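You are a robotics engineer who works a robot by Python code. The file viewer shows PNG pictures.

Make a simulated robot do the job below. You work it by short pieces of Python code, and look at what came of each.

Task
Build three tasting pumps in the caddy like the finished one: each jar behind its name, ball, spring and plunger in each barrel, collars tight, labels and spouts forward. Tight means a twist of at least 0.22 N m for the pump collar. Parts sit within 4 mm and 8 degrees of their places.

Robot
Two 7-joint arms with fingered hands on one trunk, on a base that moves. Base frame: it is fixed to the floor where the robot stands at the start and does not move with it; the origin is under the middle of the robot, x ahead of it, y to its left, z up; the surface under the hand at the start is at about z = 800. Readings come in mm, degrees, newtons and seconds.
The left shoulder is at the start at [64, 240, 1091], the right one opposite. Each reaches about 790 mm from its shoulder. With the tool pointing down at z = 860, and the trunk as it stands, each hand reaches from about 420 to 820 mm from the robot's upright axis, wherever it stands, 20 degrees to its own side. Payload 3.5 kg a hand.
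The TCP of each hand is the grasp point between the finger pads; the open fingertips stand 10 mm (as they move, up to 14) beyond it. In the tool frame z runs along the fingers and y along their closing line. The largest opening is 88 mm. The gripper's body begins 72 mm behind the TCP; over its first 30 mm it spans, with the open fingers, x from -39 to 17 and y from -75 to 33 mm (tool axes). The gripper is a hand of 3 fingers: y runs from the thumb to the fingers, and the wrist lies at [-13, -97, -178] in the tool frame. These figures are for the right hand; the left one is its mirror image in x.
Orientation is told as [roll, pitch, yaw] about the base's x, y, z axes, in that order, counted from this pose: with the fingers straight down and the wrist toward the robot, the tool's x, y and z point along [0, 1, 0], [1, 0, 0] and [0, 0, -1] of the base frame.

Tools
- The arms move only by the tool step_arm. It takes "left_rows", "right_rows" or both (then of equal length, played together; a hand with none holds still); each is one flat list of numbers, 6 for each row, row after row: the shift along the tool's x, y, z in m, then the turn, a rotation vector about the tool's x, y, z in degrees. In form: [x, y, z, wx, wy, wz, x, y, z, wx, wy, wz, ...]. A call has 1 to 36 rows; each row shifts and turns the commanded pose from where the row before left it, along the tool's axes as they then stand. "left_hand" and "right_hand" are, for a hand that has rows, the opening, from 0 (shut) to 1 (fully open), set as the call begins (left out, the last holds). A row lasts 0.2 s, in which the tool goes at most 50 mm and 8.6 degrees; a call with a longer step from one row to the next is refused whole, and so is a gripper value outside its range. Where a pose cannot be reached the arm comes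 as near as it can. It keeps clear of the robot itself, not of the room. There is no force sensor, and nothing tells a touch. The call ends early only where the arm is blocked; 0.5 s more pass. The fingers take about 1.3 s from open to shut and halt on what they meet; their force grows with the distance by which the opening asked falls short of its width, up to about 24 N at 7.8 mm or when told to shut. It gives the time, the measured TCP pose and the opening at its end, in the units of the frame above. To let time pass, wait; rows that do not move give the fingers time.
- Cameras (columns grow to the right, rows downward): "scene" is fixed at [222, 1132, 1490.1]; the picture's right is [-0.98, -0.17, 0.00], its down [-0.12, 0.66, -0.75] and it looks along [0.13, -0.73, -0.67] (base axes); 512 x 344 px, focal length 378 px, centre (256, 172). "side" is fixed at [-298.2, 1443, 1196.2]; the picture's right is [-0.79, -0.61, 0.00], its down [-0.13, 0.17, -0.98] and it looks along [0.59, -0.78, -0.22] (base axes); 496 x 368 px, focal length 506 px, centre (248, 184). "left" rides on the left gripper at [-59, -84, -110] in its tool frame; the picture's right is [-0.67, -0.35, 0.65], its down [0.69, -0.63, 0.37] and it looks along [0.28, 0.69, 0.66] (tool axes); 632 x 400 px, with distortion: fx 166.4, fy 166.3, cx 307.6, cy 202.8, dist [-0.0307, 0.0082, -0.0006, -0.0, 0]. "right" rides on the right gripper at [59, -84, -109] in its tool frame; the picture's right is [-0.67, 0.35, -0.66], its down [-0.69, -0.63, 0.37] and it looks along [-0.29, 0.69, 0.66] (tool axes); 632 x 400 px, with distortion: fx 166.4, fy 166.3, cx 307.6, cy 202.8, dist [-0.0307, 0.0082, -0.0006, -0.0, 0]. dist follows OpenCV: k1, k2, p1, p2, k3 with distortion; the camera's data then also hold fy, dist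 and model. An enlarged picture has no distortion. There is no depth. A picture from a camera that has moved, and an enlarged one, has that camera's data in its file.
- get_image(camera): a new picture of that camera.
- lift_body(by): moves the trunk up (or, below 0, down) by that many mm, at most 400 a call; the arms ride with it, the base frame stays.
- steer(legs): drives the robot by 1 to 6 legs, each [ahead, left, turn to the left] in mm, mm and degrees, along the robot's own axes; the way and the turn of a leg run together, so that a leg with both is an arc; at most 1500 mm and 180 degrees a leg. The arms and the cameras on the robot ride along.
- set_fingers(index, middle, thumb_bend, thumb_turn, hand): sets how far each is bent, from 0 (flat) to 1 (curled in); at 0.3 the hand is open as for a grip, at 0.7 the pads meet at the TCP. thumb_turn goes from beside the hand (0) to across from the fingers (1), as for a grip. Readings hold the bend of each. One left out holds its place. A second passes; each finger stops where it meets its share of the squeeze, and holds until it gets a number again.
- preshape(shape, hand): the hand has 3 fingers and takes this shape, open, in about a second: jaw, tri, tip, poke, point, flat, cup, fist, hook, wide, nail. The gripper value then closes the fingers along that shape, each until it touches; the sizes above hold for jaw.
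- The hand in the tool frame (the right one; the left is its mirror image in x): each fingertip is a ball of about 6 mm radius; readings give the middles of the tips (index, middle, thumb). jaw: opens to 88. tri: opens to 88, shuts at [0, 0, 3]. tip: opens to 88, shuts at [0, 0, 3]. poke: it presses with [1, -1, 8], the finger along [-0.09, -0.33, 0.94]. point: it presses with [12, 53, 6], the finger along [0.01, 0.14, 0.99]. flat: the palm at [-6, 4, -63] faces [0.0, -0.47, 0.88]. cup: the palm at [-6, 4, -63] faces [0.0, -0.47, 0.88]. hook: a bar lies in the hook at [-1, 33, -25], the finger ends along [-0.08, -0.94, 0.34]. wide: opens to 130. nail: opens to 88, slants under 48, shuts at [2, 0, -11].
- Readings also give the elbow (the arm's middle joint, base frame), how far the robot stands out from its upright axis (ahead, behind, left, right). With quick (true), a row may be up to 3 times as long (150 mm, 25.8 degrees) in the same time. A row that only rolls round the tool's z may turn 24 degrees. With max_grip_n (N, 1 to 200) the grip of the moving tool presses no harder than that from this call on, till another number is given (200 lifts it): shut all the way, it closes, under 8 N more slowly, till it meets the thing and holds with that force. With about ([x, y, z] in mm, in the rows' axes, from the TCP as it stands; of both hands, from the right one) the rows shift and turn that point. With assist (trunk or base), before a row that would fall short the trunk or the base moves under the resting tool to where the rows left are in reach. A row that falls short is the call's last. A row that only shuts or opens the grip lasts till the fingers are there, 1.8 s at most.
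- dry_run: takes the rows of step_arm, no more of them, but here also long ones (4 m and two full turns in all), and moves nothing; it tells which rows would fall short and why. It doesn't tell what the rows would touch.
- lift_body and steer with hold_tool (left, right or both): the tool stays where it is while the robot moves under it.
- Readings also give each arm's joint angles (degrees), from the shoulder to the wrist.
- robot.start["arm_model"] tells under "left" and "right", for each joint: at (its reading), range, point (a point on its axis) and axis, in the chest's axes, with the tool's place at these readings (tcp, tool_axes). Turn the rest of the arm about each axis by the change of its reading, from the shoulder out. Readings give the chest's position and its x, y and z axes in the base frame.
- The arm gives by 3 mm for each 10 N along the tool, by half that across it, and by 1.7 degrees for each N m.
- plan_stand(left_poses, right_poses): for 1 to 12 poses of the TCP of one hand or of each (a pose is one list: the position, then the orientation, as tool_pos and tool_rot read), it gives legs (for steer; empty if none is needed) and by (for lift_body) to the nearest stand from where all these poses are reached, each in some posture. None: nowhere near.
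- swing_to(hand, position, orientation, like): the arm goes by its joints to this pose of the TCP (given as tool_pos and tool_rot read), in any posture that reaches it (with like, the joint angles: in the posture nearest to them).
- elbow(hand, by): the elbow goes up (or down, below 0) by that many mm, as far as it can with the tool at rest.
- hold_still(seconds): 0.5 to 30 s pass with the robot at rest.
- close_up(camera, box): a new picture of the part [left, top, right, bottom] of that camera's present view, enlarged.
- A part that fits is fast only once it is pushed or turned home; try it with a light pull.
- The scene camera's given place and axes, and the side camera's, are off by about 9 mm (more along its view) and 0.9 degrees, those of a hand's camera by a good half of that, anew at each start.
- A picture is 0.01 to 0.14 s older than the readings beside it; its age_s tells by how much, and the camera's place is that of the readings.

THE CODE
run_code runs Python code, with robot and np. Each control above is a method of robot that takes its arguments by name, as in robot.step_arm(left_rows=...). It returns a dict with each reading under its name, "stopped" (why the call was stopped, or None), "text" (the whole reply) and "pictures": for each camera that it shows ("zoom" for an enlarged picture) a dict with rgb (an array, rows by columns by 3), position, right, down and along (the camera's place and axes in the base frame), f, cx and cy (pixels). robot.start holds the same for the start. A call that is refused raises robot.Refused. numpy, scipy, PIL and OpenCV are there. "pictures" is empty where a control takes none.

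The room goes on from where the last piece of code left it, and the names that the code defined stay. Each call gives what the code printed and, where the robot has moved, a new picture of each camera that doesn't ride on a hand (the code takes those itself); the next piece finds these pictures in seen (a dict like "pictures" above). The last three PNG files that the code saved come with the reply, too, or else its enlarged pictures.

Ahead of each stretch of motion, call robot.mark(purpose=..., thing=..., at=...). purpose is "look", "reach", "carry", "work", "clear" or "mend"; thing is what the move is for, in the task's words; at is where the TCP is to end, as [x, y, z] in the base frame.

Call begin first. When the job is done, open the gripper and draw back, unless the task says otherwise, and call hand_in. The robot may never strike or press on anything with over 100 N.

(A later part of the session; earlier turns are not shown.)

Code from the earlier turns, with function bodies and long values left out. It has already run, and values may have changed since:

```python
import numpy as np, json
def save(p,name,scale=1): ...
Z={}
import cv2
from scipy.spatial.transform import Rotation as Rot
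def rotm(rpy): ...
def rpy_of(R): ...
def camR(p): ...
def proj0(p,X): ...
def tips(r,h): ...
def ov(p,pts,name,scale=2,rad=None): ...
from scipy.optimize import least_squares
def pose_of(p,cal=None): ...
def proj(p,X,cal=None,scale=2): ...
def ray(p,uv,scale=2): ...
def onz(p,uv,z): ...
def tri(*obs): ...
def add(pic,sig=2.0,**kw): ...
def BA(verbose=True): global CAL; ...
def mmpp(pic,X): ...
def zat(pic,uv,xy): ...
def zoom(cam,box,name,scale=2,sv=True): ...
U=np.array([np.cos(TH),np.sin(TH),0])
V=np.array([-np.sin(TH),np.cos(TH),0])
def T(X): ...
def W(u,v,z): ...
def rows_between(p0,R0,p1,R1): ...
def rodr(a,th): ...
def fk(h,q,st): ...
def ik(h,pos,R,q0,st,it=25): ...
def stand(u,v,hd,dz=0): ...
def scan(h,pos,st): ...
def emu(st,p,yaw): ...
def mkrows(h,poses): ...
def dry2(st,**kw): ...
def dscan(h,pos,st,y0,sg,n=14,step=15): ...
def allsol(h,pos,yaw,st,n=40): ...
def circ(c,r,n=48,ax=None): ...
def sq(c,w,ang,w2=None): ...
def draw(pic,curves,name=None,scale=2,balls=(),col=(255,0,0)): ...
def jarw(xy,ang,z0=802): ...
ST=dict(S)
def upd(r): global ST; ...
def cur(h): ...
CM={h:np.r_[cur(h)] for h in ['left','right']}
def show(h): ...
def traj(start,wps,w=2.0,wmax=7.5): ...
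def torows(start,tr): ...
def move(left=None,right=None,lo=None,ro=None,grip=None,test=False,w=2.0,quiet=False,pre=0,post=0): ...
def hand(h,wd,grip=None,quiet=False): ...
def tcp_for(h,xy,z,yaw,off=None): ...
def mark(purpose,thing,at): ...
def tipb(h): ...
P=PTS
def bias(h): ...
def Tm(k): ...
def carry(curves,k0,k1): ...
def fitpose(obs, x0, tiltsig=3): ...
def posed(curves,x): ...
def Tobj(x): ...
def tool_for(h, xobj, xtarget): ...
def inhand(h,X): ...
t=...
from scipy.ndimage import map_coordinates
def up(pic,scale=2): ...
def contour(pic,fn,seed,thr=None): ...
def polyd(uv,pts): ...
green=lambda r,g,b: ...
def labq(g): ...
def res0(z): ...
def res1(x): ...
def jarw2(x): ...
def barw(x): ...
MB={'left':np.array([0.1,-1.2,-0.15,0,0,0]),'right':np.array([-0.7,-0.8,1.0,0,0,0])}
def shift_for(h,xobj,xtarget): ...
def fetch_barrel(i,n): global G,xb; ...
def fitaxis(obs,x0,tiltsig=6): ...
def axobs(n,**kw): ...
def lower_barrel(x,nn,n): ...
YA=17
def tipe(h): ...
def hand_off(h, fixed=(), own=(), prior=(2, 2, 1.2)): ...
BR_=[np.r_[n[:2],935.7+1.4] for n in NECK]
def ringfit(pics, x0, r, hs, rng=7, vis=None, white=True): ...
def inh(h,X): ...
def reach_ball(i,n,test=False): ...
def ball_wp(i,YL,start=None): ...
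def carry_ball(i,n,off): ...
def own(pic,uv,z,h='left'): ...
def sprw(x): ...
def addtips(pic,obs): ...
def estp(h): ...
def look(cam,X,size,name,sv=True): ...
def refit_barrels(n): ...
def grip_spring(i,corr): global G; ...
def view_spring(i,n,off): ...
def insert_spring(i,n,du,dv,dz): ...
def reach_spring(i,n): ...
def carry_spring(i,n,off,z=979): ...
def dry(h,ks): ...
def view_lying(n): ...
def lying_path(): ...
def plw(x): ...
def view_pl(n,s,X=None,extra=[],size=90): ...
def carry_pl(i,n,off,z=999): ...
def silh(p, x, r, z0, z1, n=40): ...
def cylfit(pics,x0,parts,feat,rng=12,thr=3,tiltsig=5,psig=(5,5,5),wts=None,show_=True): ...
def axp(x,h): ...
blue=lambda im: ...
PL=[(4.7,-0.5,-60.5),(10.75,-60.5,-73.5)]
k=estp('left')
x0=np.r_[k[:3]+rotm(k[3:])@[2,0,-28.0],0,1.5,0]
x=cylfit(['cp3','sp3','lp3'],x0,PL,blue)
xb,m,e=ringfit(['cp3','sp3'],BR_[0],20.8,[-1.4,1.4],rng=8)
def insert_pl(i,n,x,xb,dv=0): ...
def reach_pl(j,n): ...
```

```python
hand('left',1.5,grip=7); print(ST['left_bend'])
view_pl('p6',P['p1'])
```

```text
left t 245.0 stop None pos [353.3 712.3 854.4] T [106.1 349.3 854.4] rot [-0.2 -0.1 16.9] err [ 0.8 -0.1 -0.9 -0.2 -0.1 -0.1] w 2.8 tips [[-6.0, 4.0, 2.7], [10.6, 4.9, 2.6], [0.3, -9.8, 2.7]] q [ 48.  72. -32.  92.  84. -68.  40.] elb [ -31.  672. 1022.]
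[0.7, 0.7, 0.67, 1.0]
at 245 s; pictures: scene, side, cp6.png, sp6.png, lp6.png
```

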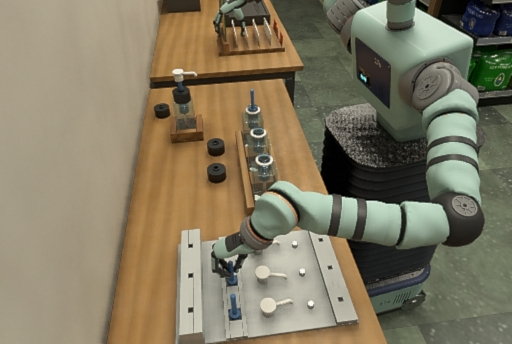

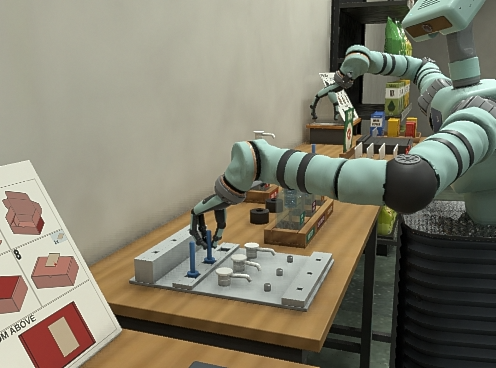

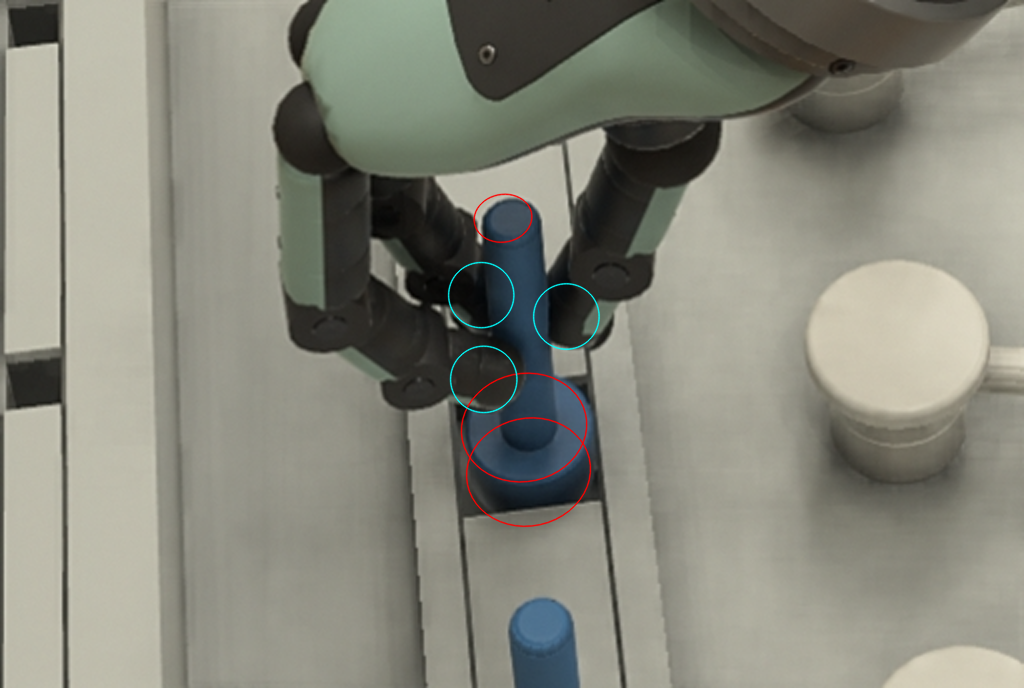

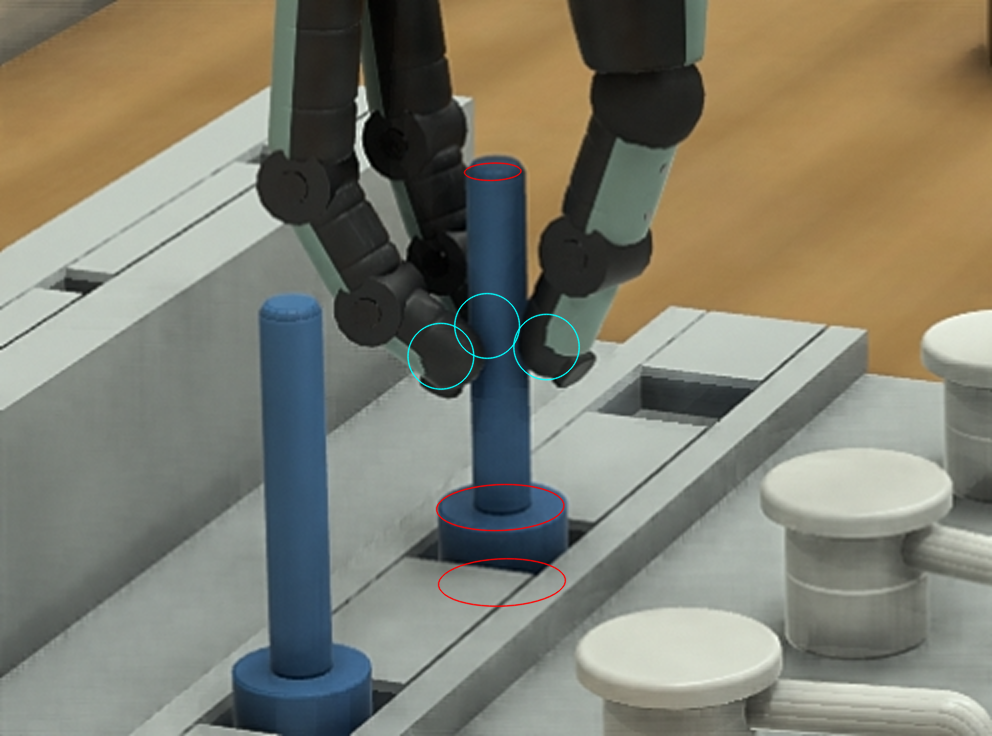

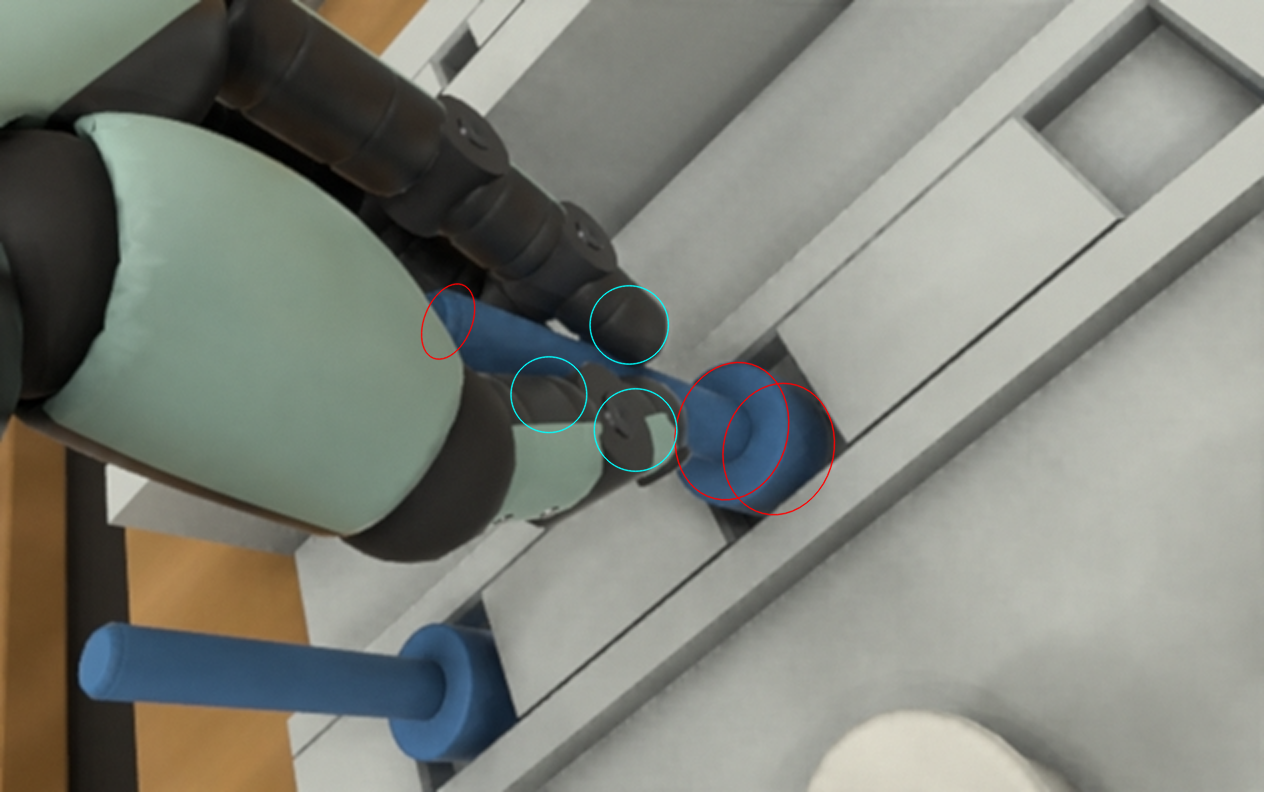

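```python
def carry_pl(i,n,off,z=999.5):
    p=CM['left'][:3].copy(); b=BR_[i].copy()
    g=tcp_for('left',b,z,YA,[off[0],off[1],0])-MB['left'][:3]; mark('carry','plunger',g-[0,0,27])
    t=T(p); hi=1014
    wp=[(p+[0,0,10],YA,6),(p+[0,0,30],YA,12),(W(t[0]-12,t[1]-25,935),YA,28),(W(65,255,980),YA,36),(W(25,180,hi),YA,36)]
    if i<2: wp+=[(g+[0,0,hi-z]+30*V,YA,40)]
    wp+=[(g+[0,0,10],YA,18),(g,YA,7)]
    move(left=wp,post=1)
    X=b+[0,0,45]
    look('scene',X,100,'c'+n,sv=False); look('side',X,100,'s'+n,sv=False); look('left',X-[0,0,15],110,'l'+n,sv=False)
    k=estp('left'); x0=np.r_[k[:3]+rotm(k[3:])@[2.5,0,-28.0],-1.5,1.5,0]
    x=cylfit(['c'+n,'s'+n,'l'+n],x0,PL,blue)
    xb,m,e=ringfit(['c'+n,'s'+n],BR_[i],20.8,[-1.4,1.4],rng=8); print(T(axp(x,-74)),T(xb),m,e,T(BR_[i]))
    return x,xb
x,xb=carry_pl(1,'p7',[0.8,-2.5])
```

```text
left t 250.1 stop None pos [354.8 347.6 999.6] T [  1.8  -0.1 999.6] rot [ 0.  0. 17.] err [ 1.2 -0.9 -0.2  0.   0.   0. ] w 3.4 tips [[-6.0, 4.0, 2.7], [8.6, 5.2, 2.3], [0.3, -8.9, 2.4]] q [  98.   50.  -61.  126.  105. -119.  127.] elb [ 151.  599. 1138.]
fit [   2.3    2.7 1028.6] [-1.7  3.5] n {'cp7': 81, 'sp7': 104, 'lp7': 40} med 0.33 dil [-0.   0.8  1.3]
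[ -2.6   2.  954.8] [ -0.8   1.2 938.2] 130 0.54 [ -1.    0.9 938.1]
at 250 s; pictures: scene, side, cp7.png, sp7.png, lp7.png
```

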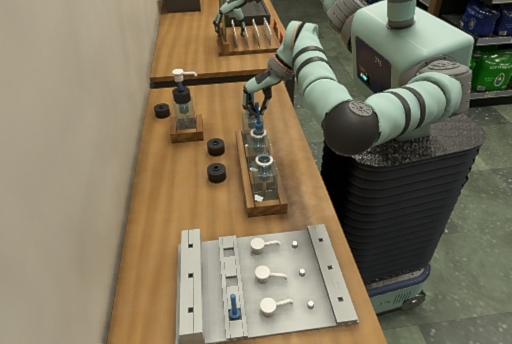

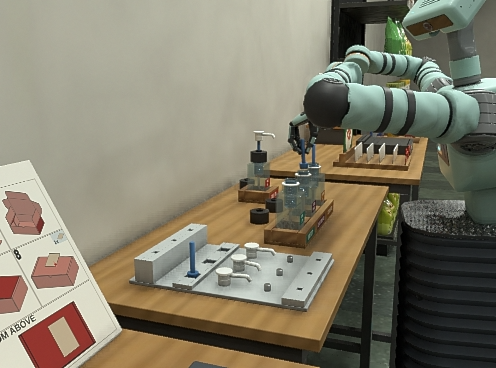

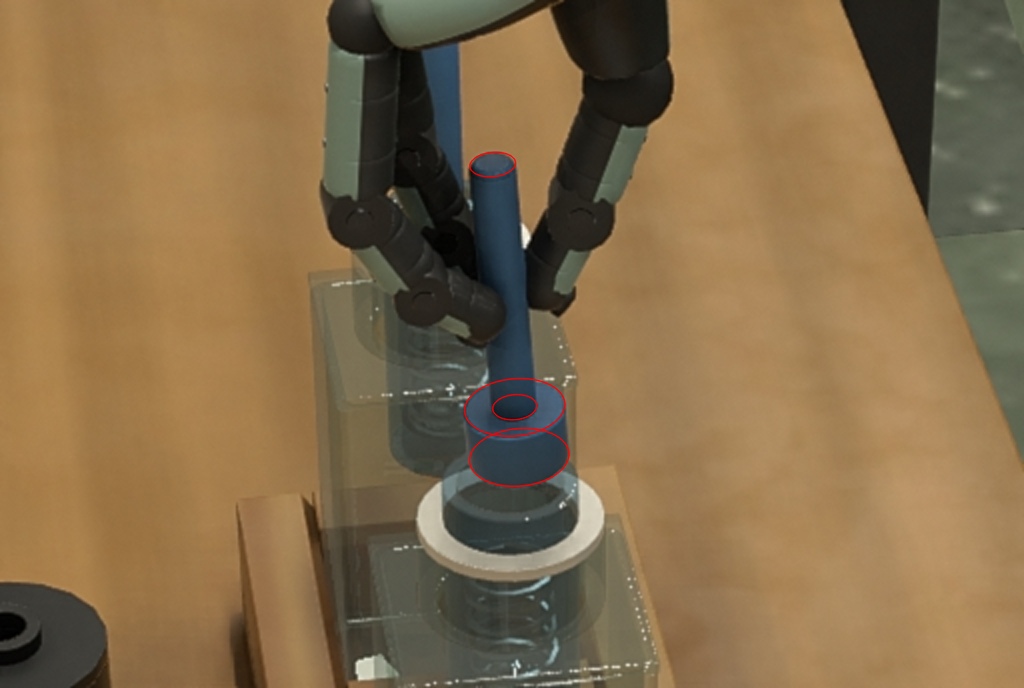

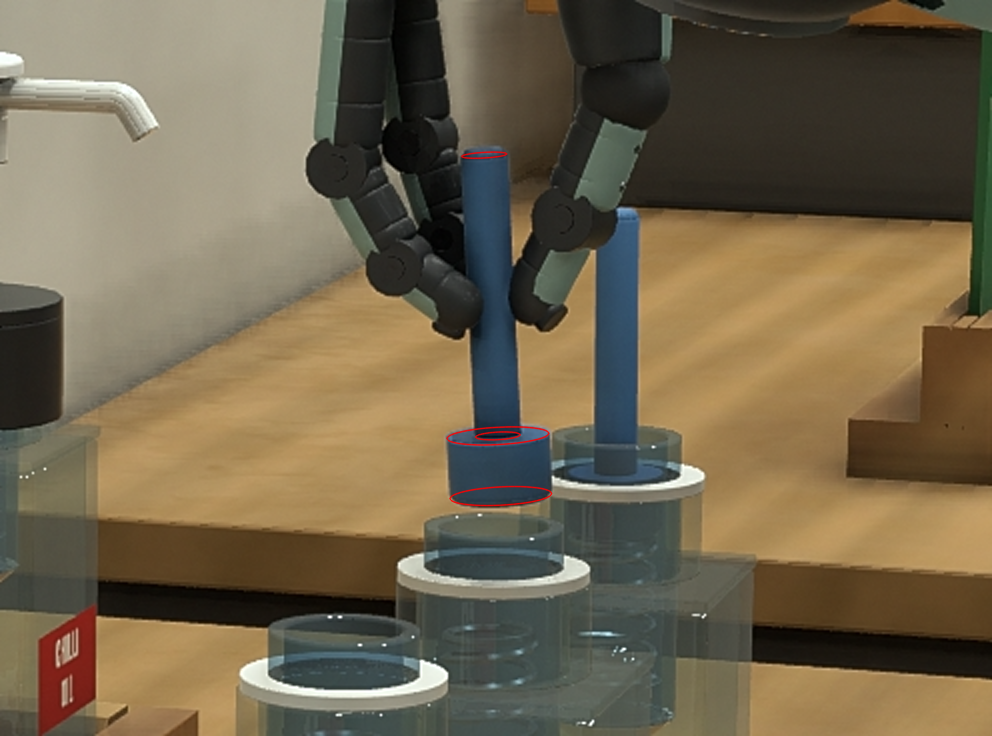

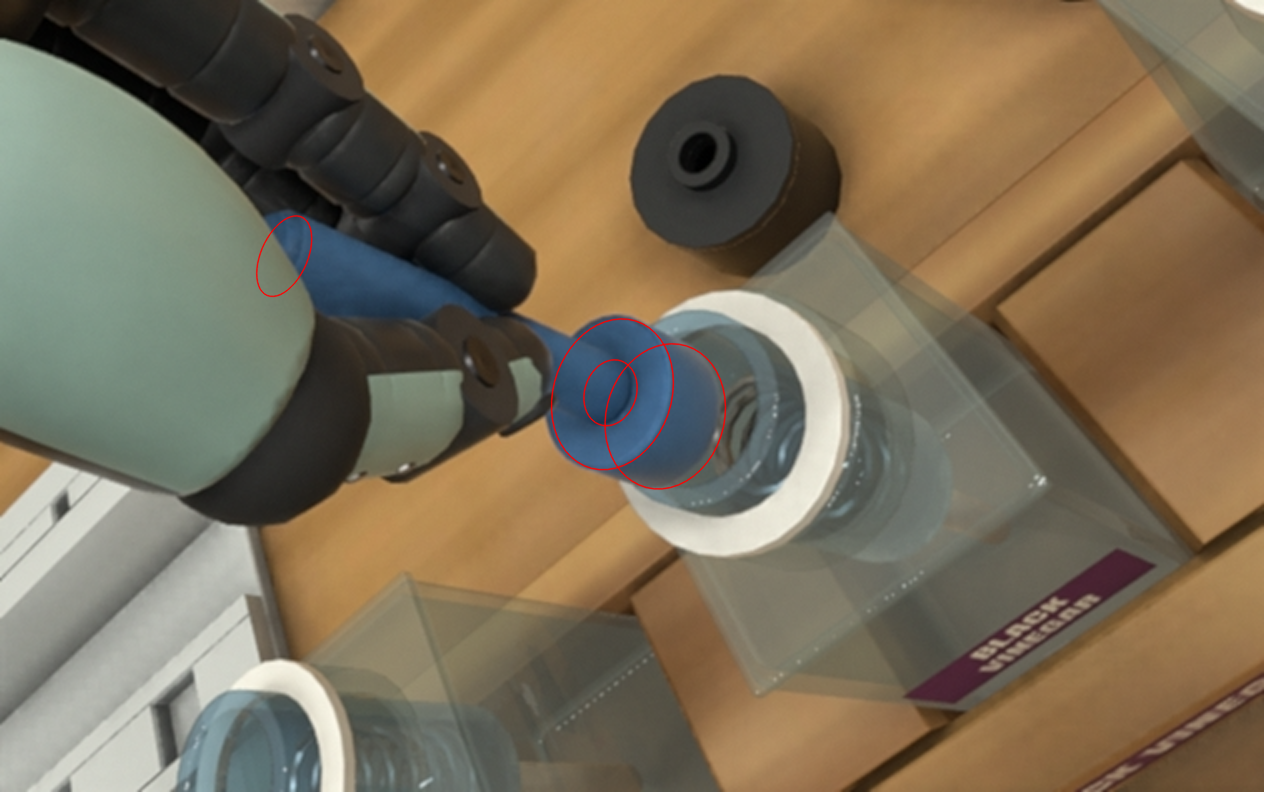

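```python
BR_[1]=xb
insert_pl(1,'p8',x,xb,0.0)
```

```text
[-0.8 -1.6 -3.8  0.6 -3.8 -0.1]
left t 252.0 stop None pos [352.6 346.5 971.4] T [ -0.6  -0.6 971.4] rot [ 0.5 -3.6 16.9] err [-0.3 -0.4 -0.6 -0.1  0.2 -0. ] w 3.0 tips [[-6.0, 4.0, 2.7], [9.1, 4.8, 4.0], [0.3, -8.9, 2.4]] q [  94.   48.  -63.  130.   97. -120.  131.] elb [ 153.  594. 1116.]
at 252 s; pictures: scene, side, cp8.png, sp8.png, lp8.png
```

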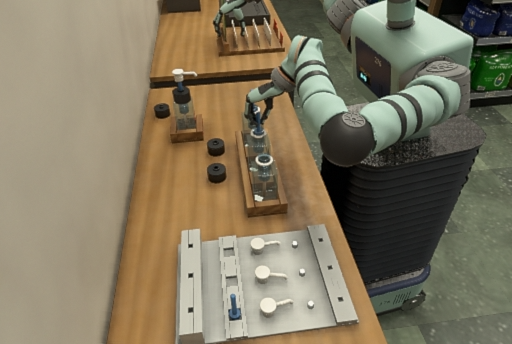

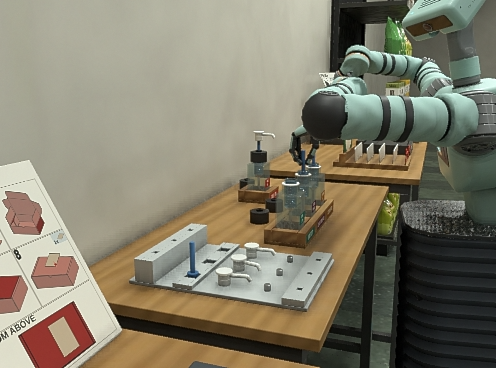

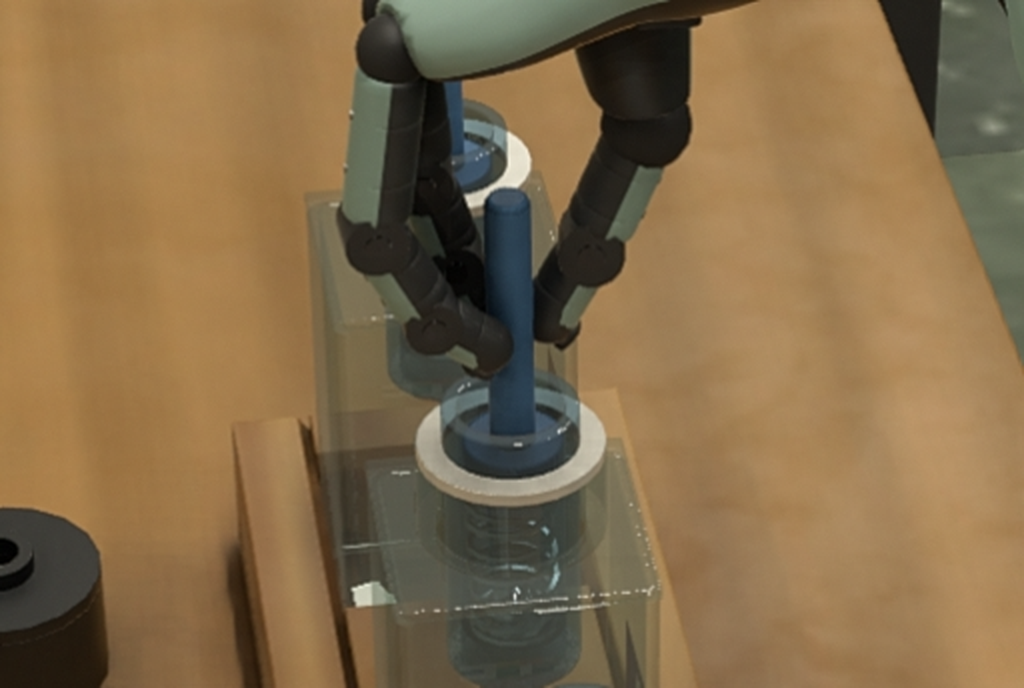

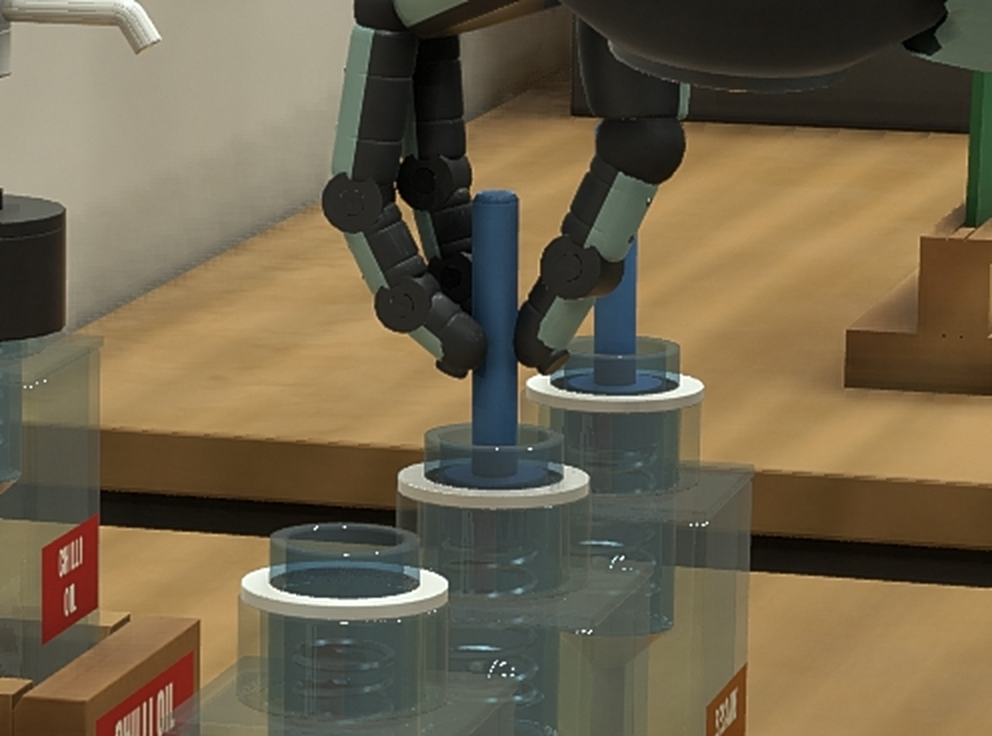

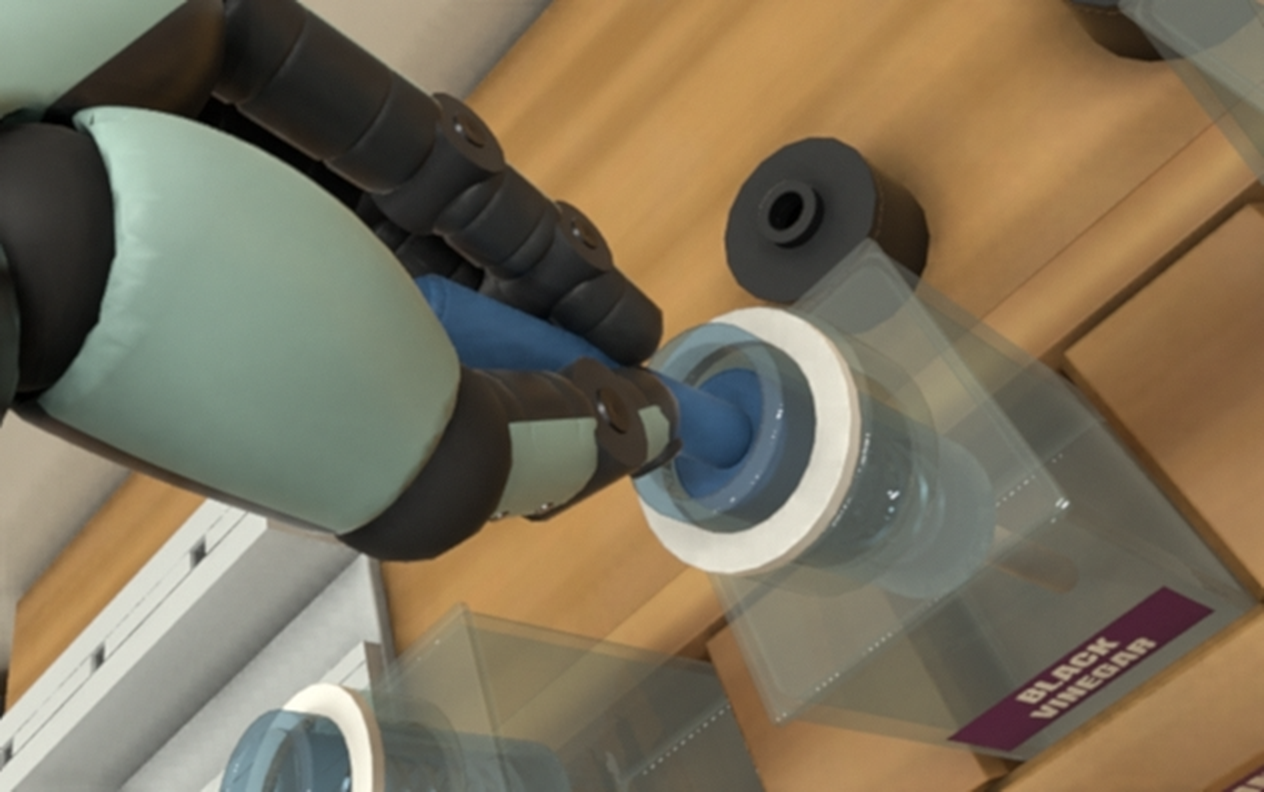

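```python
reach_pl(2,'p9')
```

```text
left t 258.6 stop None pos [332.6 782.7 855.1] T [106.7 422.7 855.1] rot [ 0.  -0.1 16.9] err [ 1.3 -1.  -0.2  0.  -0.1 -0.1] w 25.3 tips [[-4.8, 17.8, 2.9], [9.4, 18.7, 3.2], [0.4, -19.1, 2.5]] q [ 47.  71. -27.  78.  92. -66.  22.] elb [ -40.  668. 1024.]
[  1.8  -1.4 -28.1]
at 259 s; pictures: scene, side, cp9.png, sp9.png, lp9.png
```

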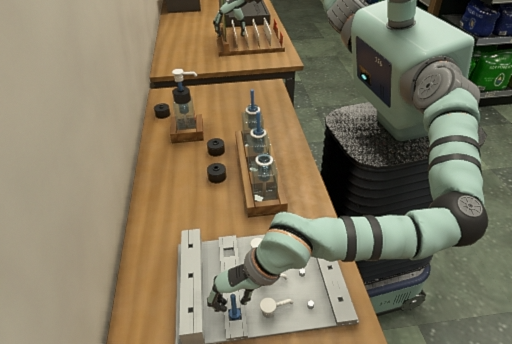

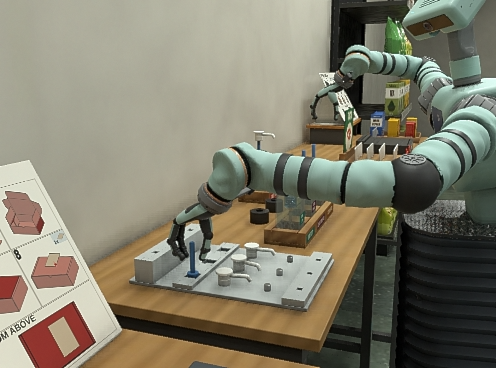

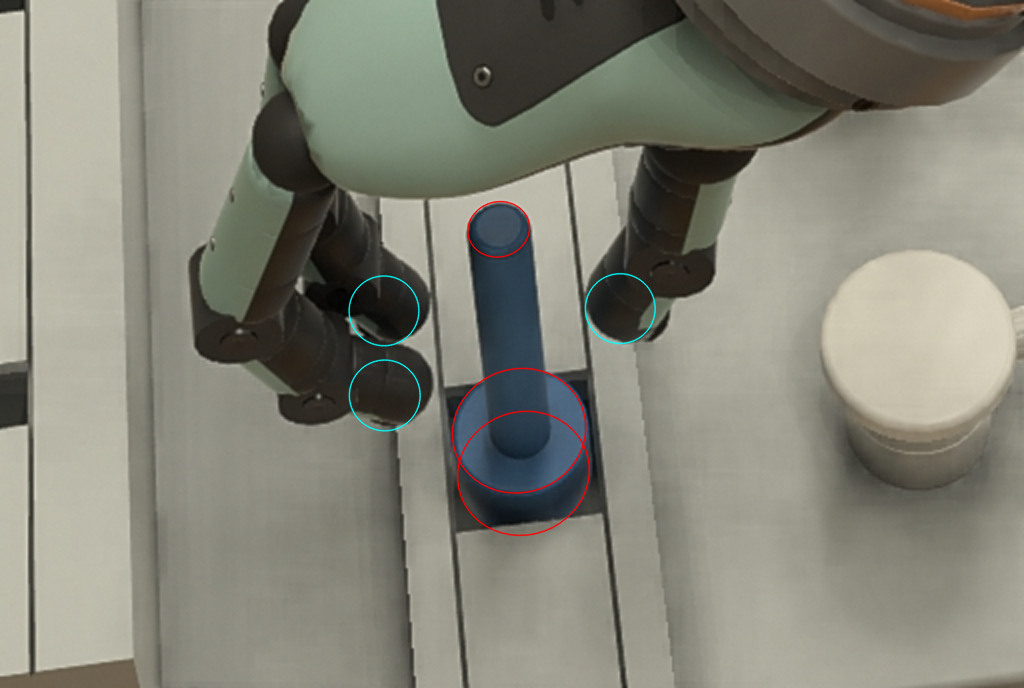

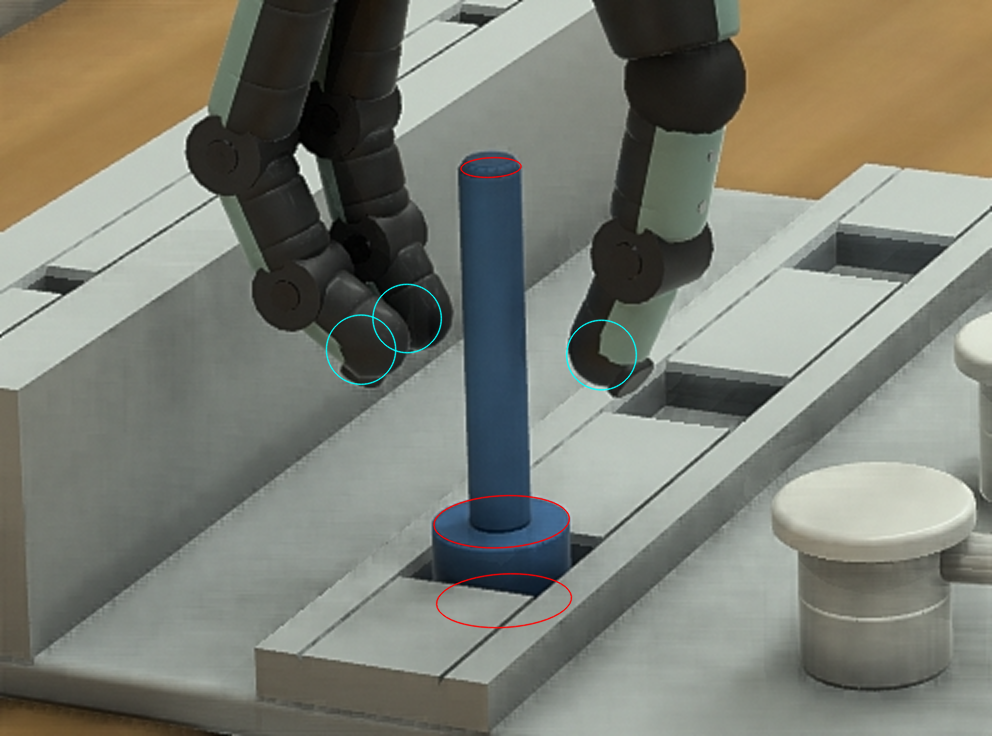

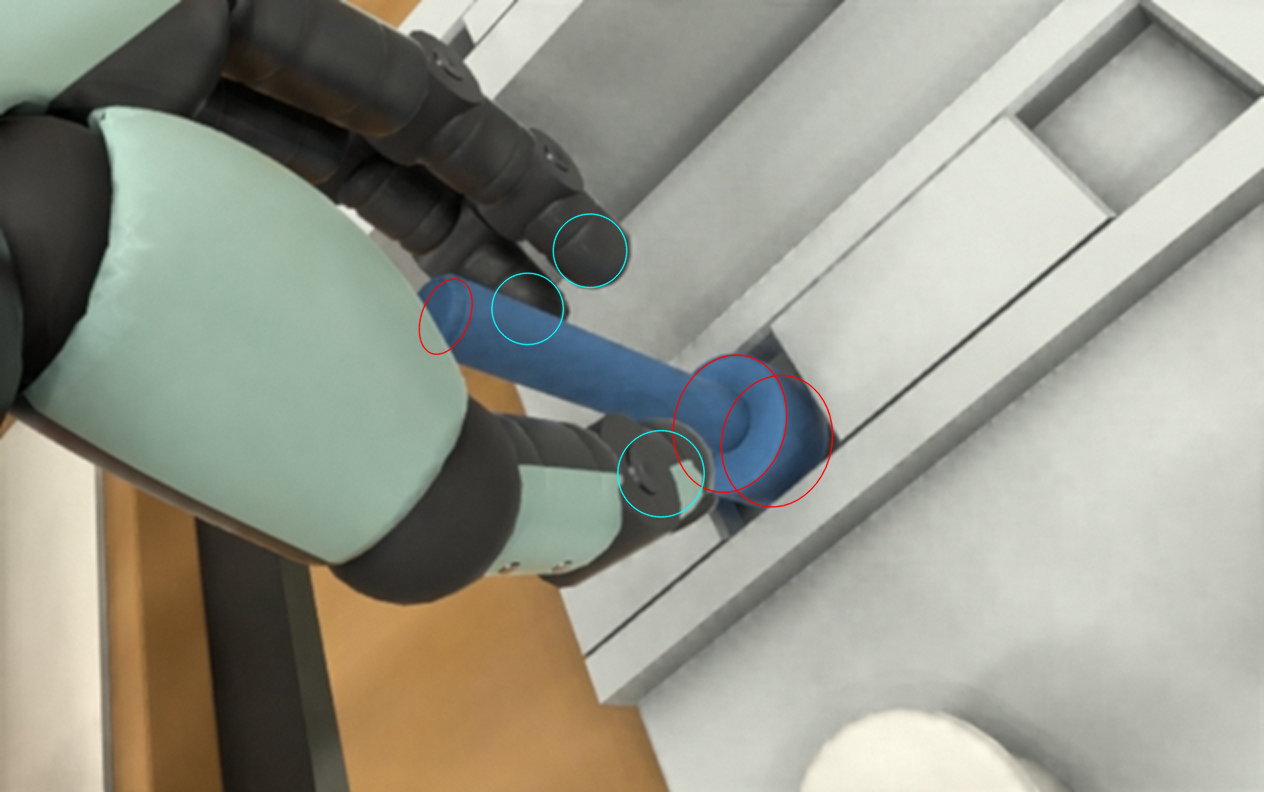

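```python
hand('left',1.5,grip=7); print(ST['left_bend'])
t=np.array(ST['left_fingertips']); assert t[2,1]<-7.5 and t[0,1]-t[2,1]>11.5
x,xb=carry_pl(2,'p10',[1.2,-3.2])
```

```text
left t 260.1 stop None pos [332.5 782.9 855. ] T [106.7 422.9 855. ] rot [ 0.  -0.1 16.9] err [ 1.2 -0.8 -0.3  0.  -0.1 -0.1] w 2.8 tips [[-4.6, 2.8, 2.8], [9.6, 6.4, 2.5], [0.3, -8.7, 2.7]] q [ 47.  71. -27.  78.  92. -66.  22.] elb [ -40.  668. 1024.]
[0.7, 0.7, 0.67, 1.0]
Traceback (most recent call last):
  File "code128", line 2, in <module>
    t=np.array(ST['left_fingertips']); assert t[2,1]<-7.5 and t[0,1]-t[2,1]>11.5
                                              ^^^^^^^^^^^^^^^^^^^^^^^^^^^^^^^^^^
AssertionError
at 260 s; pictures: scene, side
```

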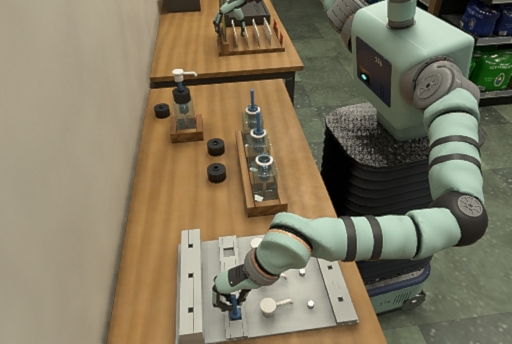

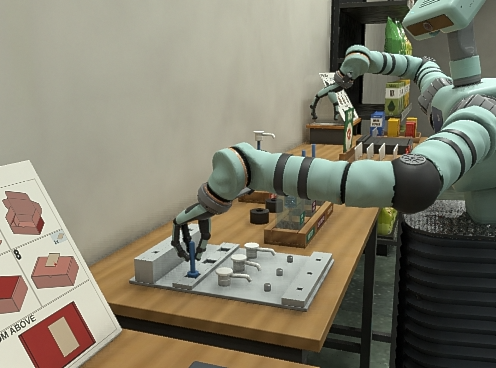

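```python
view_pl('p11',P['p2'])
```

```text
at 260 s; pictures: cp11.png, sp11.png, lp11.png
```

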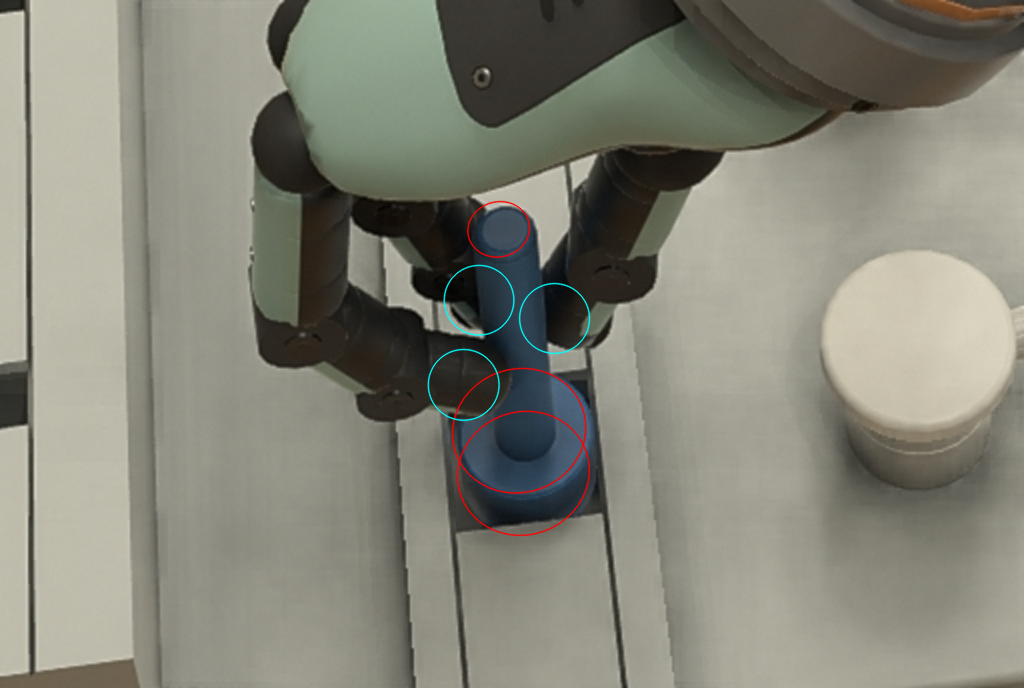

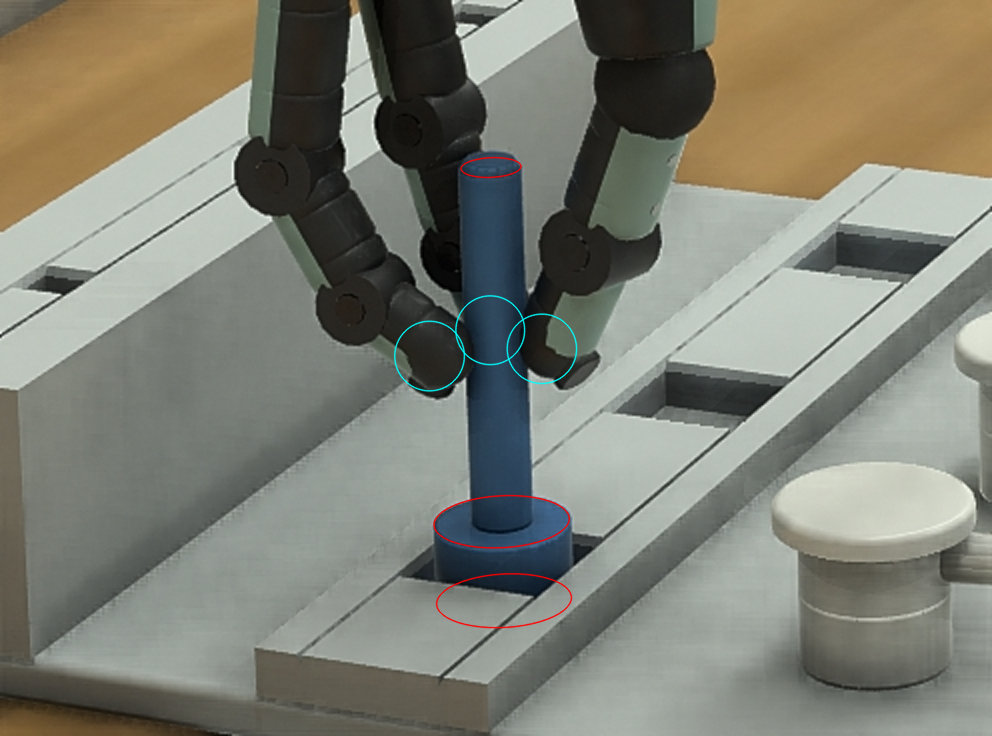

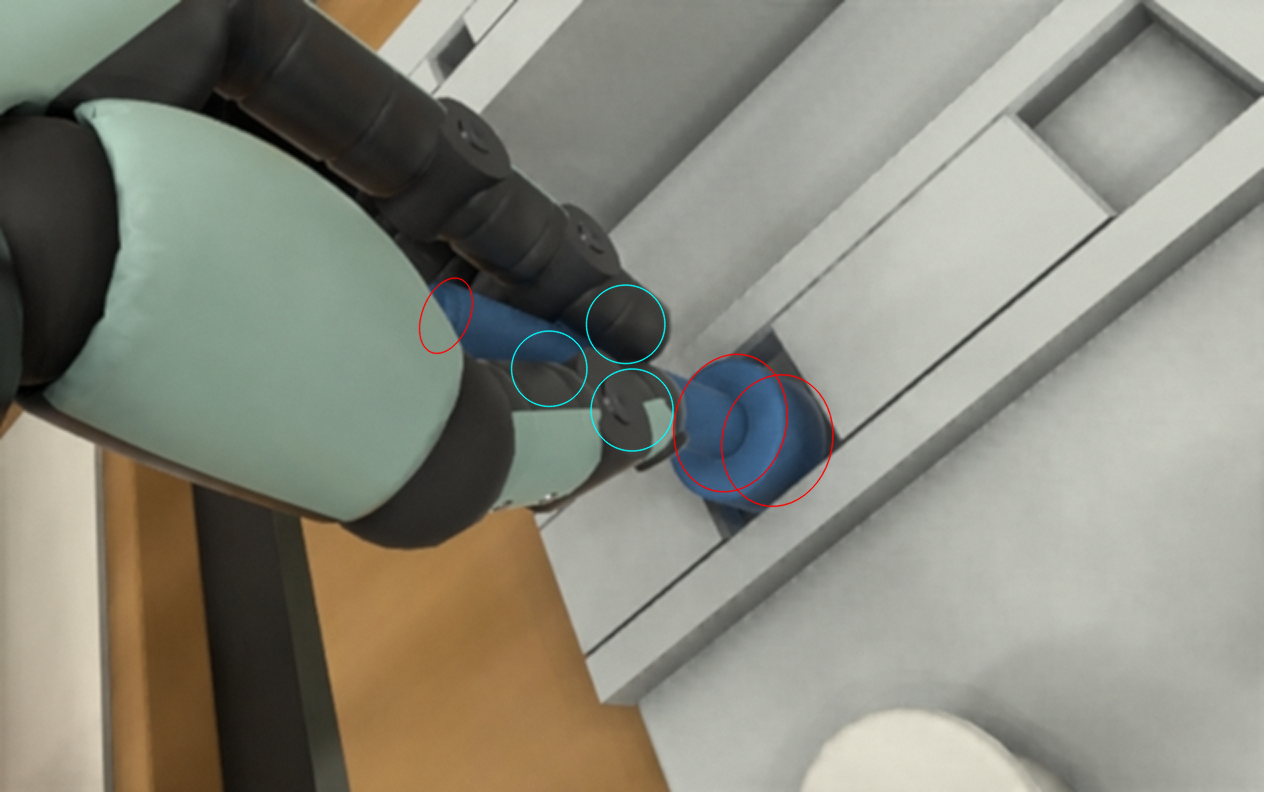

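```python
x,xb=carry_pl(2,'p10',[1.2,-3.2])
```

```text
left t 264.9 stop None pos [324.1 455.1 999.8] T [  3.6 111.6 999.8] rot [ 0.  -0.1 16.9] err [ 0.9 -1.9  0.   0.  -0.1 -0.1] w 0.0 tips [[-3.9, -0.9, 1.8], [9.2, 7.2, 4.1], [-0.1, -8.2, 1.6]] q [  82.   69.  -47.  131.  102. -110.  106.] elb [  52.  657. 1116.]
fit [   4.8  118.8 1026.5] [-6.9 -0.3] n {'cp10': 79, 'sp10': 105, 'lp10': 26} med 0.47 dil [ 0.3  0.9 -0.4]
[  2.5 110.2 953. ] [  0.9 113.9 938.2] 122 0.76 [  0.6 114.  938.2]
at 265 s; pictures: scene, side, cp10.png, sp10.png, lp10.png
```

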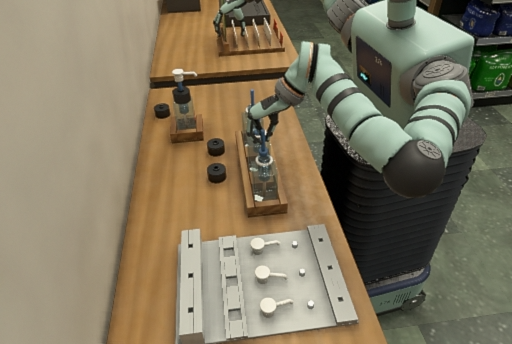

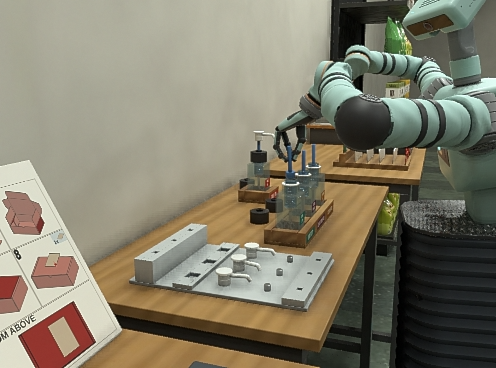

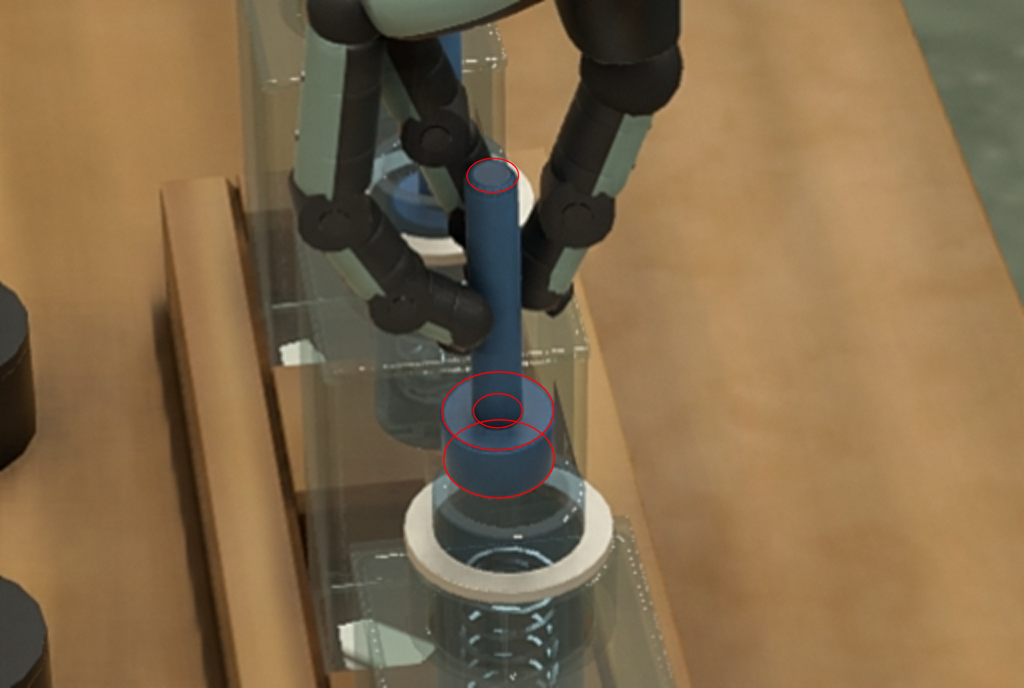

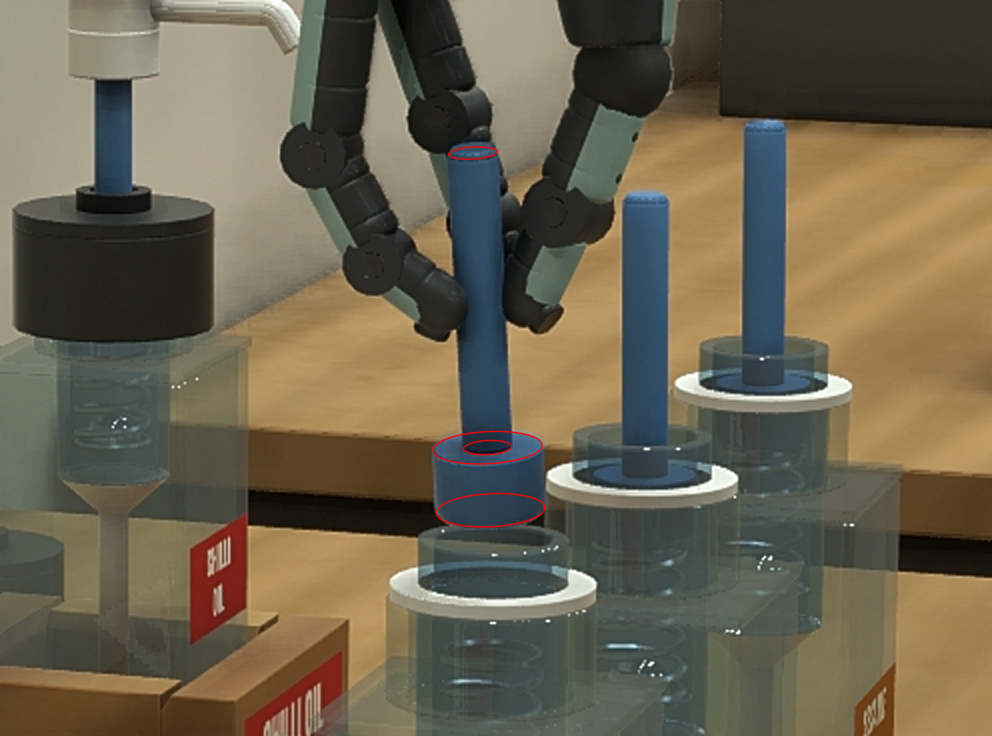

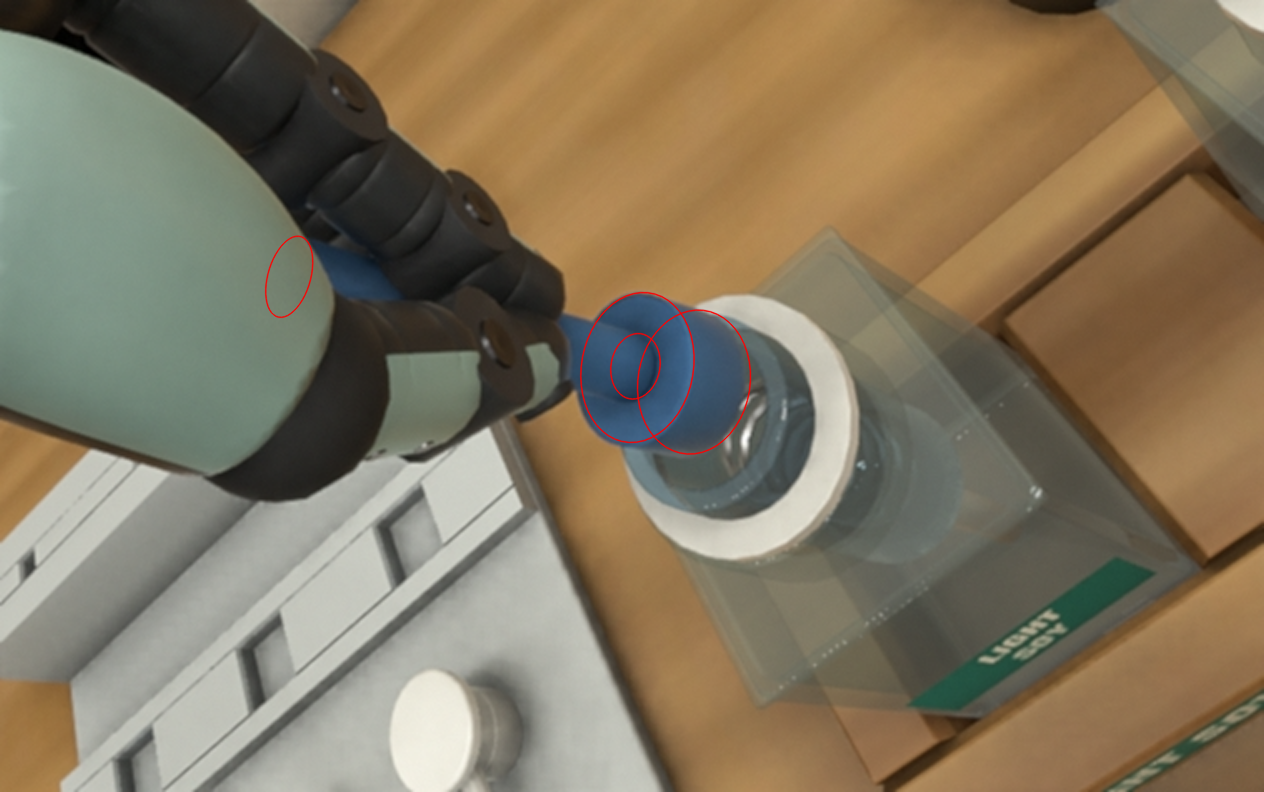

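```python
BR_[2]=xb
k1=shift_for('left',x,np.r_[xb[:2],951.0+74,0,0,0]); print((k1-CM['left']).round(1))
move(left=[(k1[:3],k1[3:],3,4)],w=1.0)
n='p12'; X=xb+[0,0,45]
look('scene',X,100,'c'+n,sv=False); look('side',X,100,'s'+n,sv=False); look('left',X-[0,0,15],110,'l'+n,sv=False)
x=cylfit(['c'+n,'s'+n,'l'+n],np.r_[xb[:2],1025,0,0,0],PL,blue); print(T(axp(x,-74)),T(xb))
```

```text
[-2.4 -2.6 -2.   6.7 -1.8 -0.1]
left t 266.3 stop None pos [320.6 453.2 997.1] T [ -0.3 110.8 997.1] rot [ 6.7 -1.8 16.8] err [-0.2 -1.2 -0.7 -0.  -0.  -0.1] w 0.0 tips [[-3.9, -0.9, 1.8], [8.6, 7.1, 4.3], [-0.1, -8.2, 1.6]] q [  87.   67.  -52.  133.  102. -117.  111.] elb [  66.  651. 1124.]
fit [   0.7  114.6 1024.9] [0.3 0.9] n {'cp12': 84, 'sp12': 97, 'lp12': 24} med 0.51 dil [0.4 1.  0.4]
[ -0.2 115.3 950.9] [  0.9 113.9 938.2]
at 266 s; pictures: scene, side, cp12.png, sp12.png, lp12.png
```

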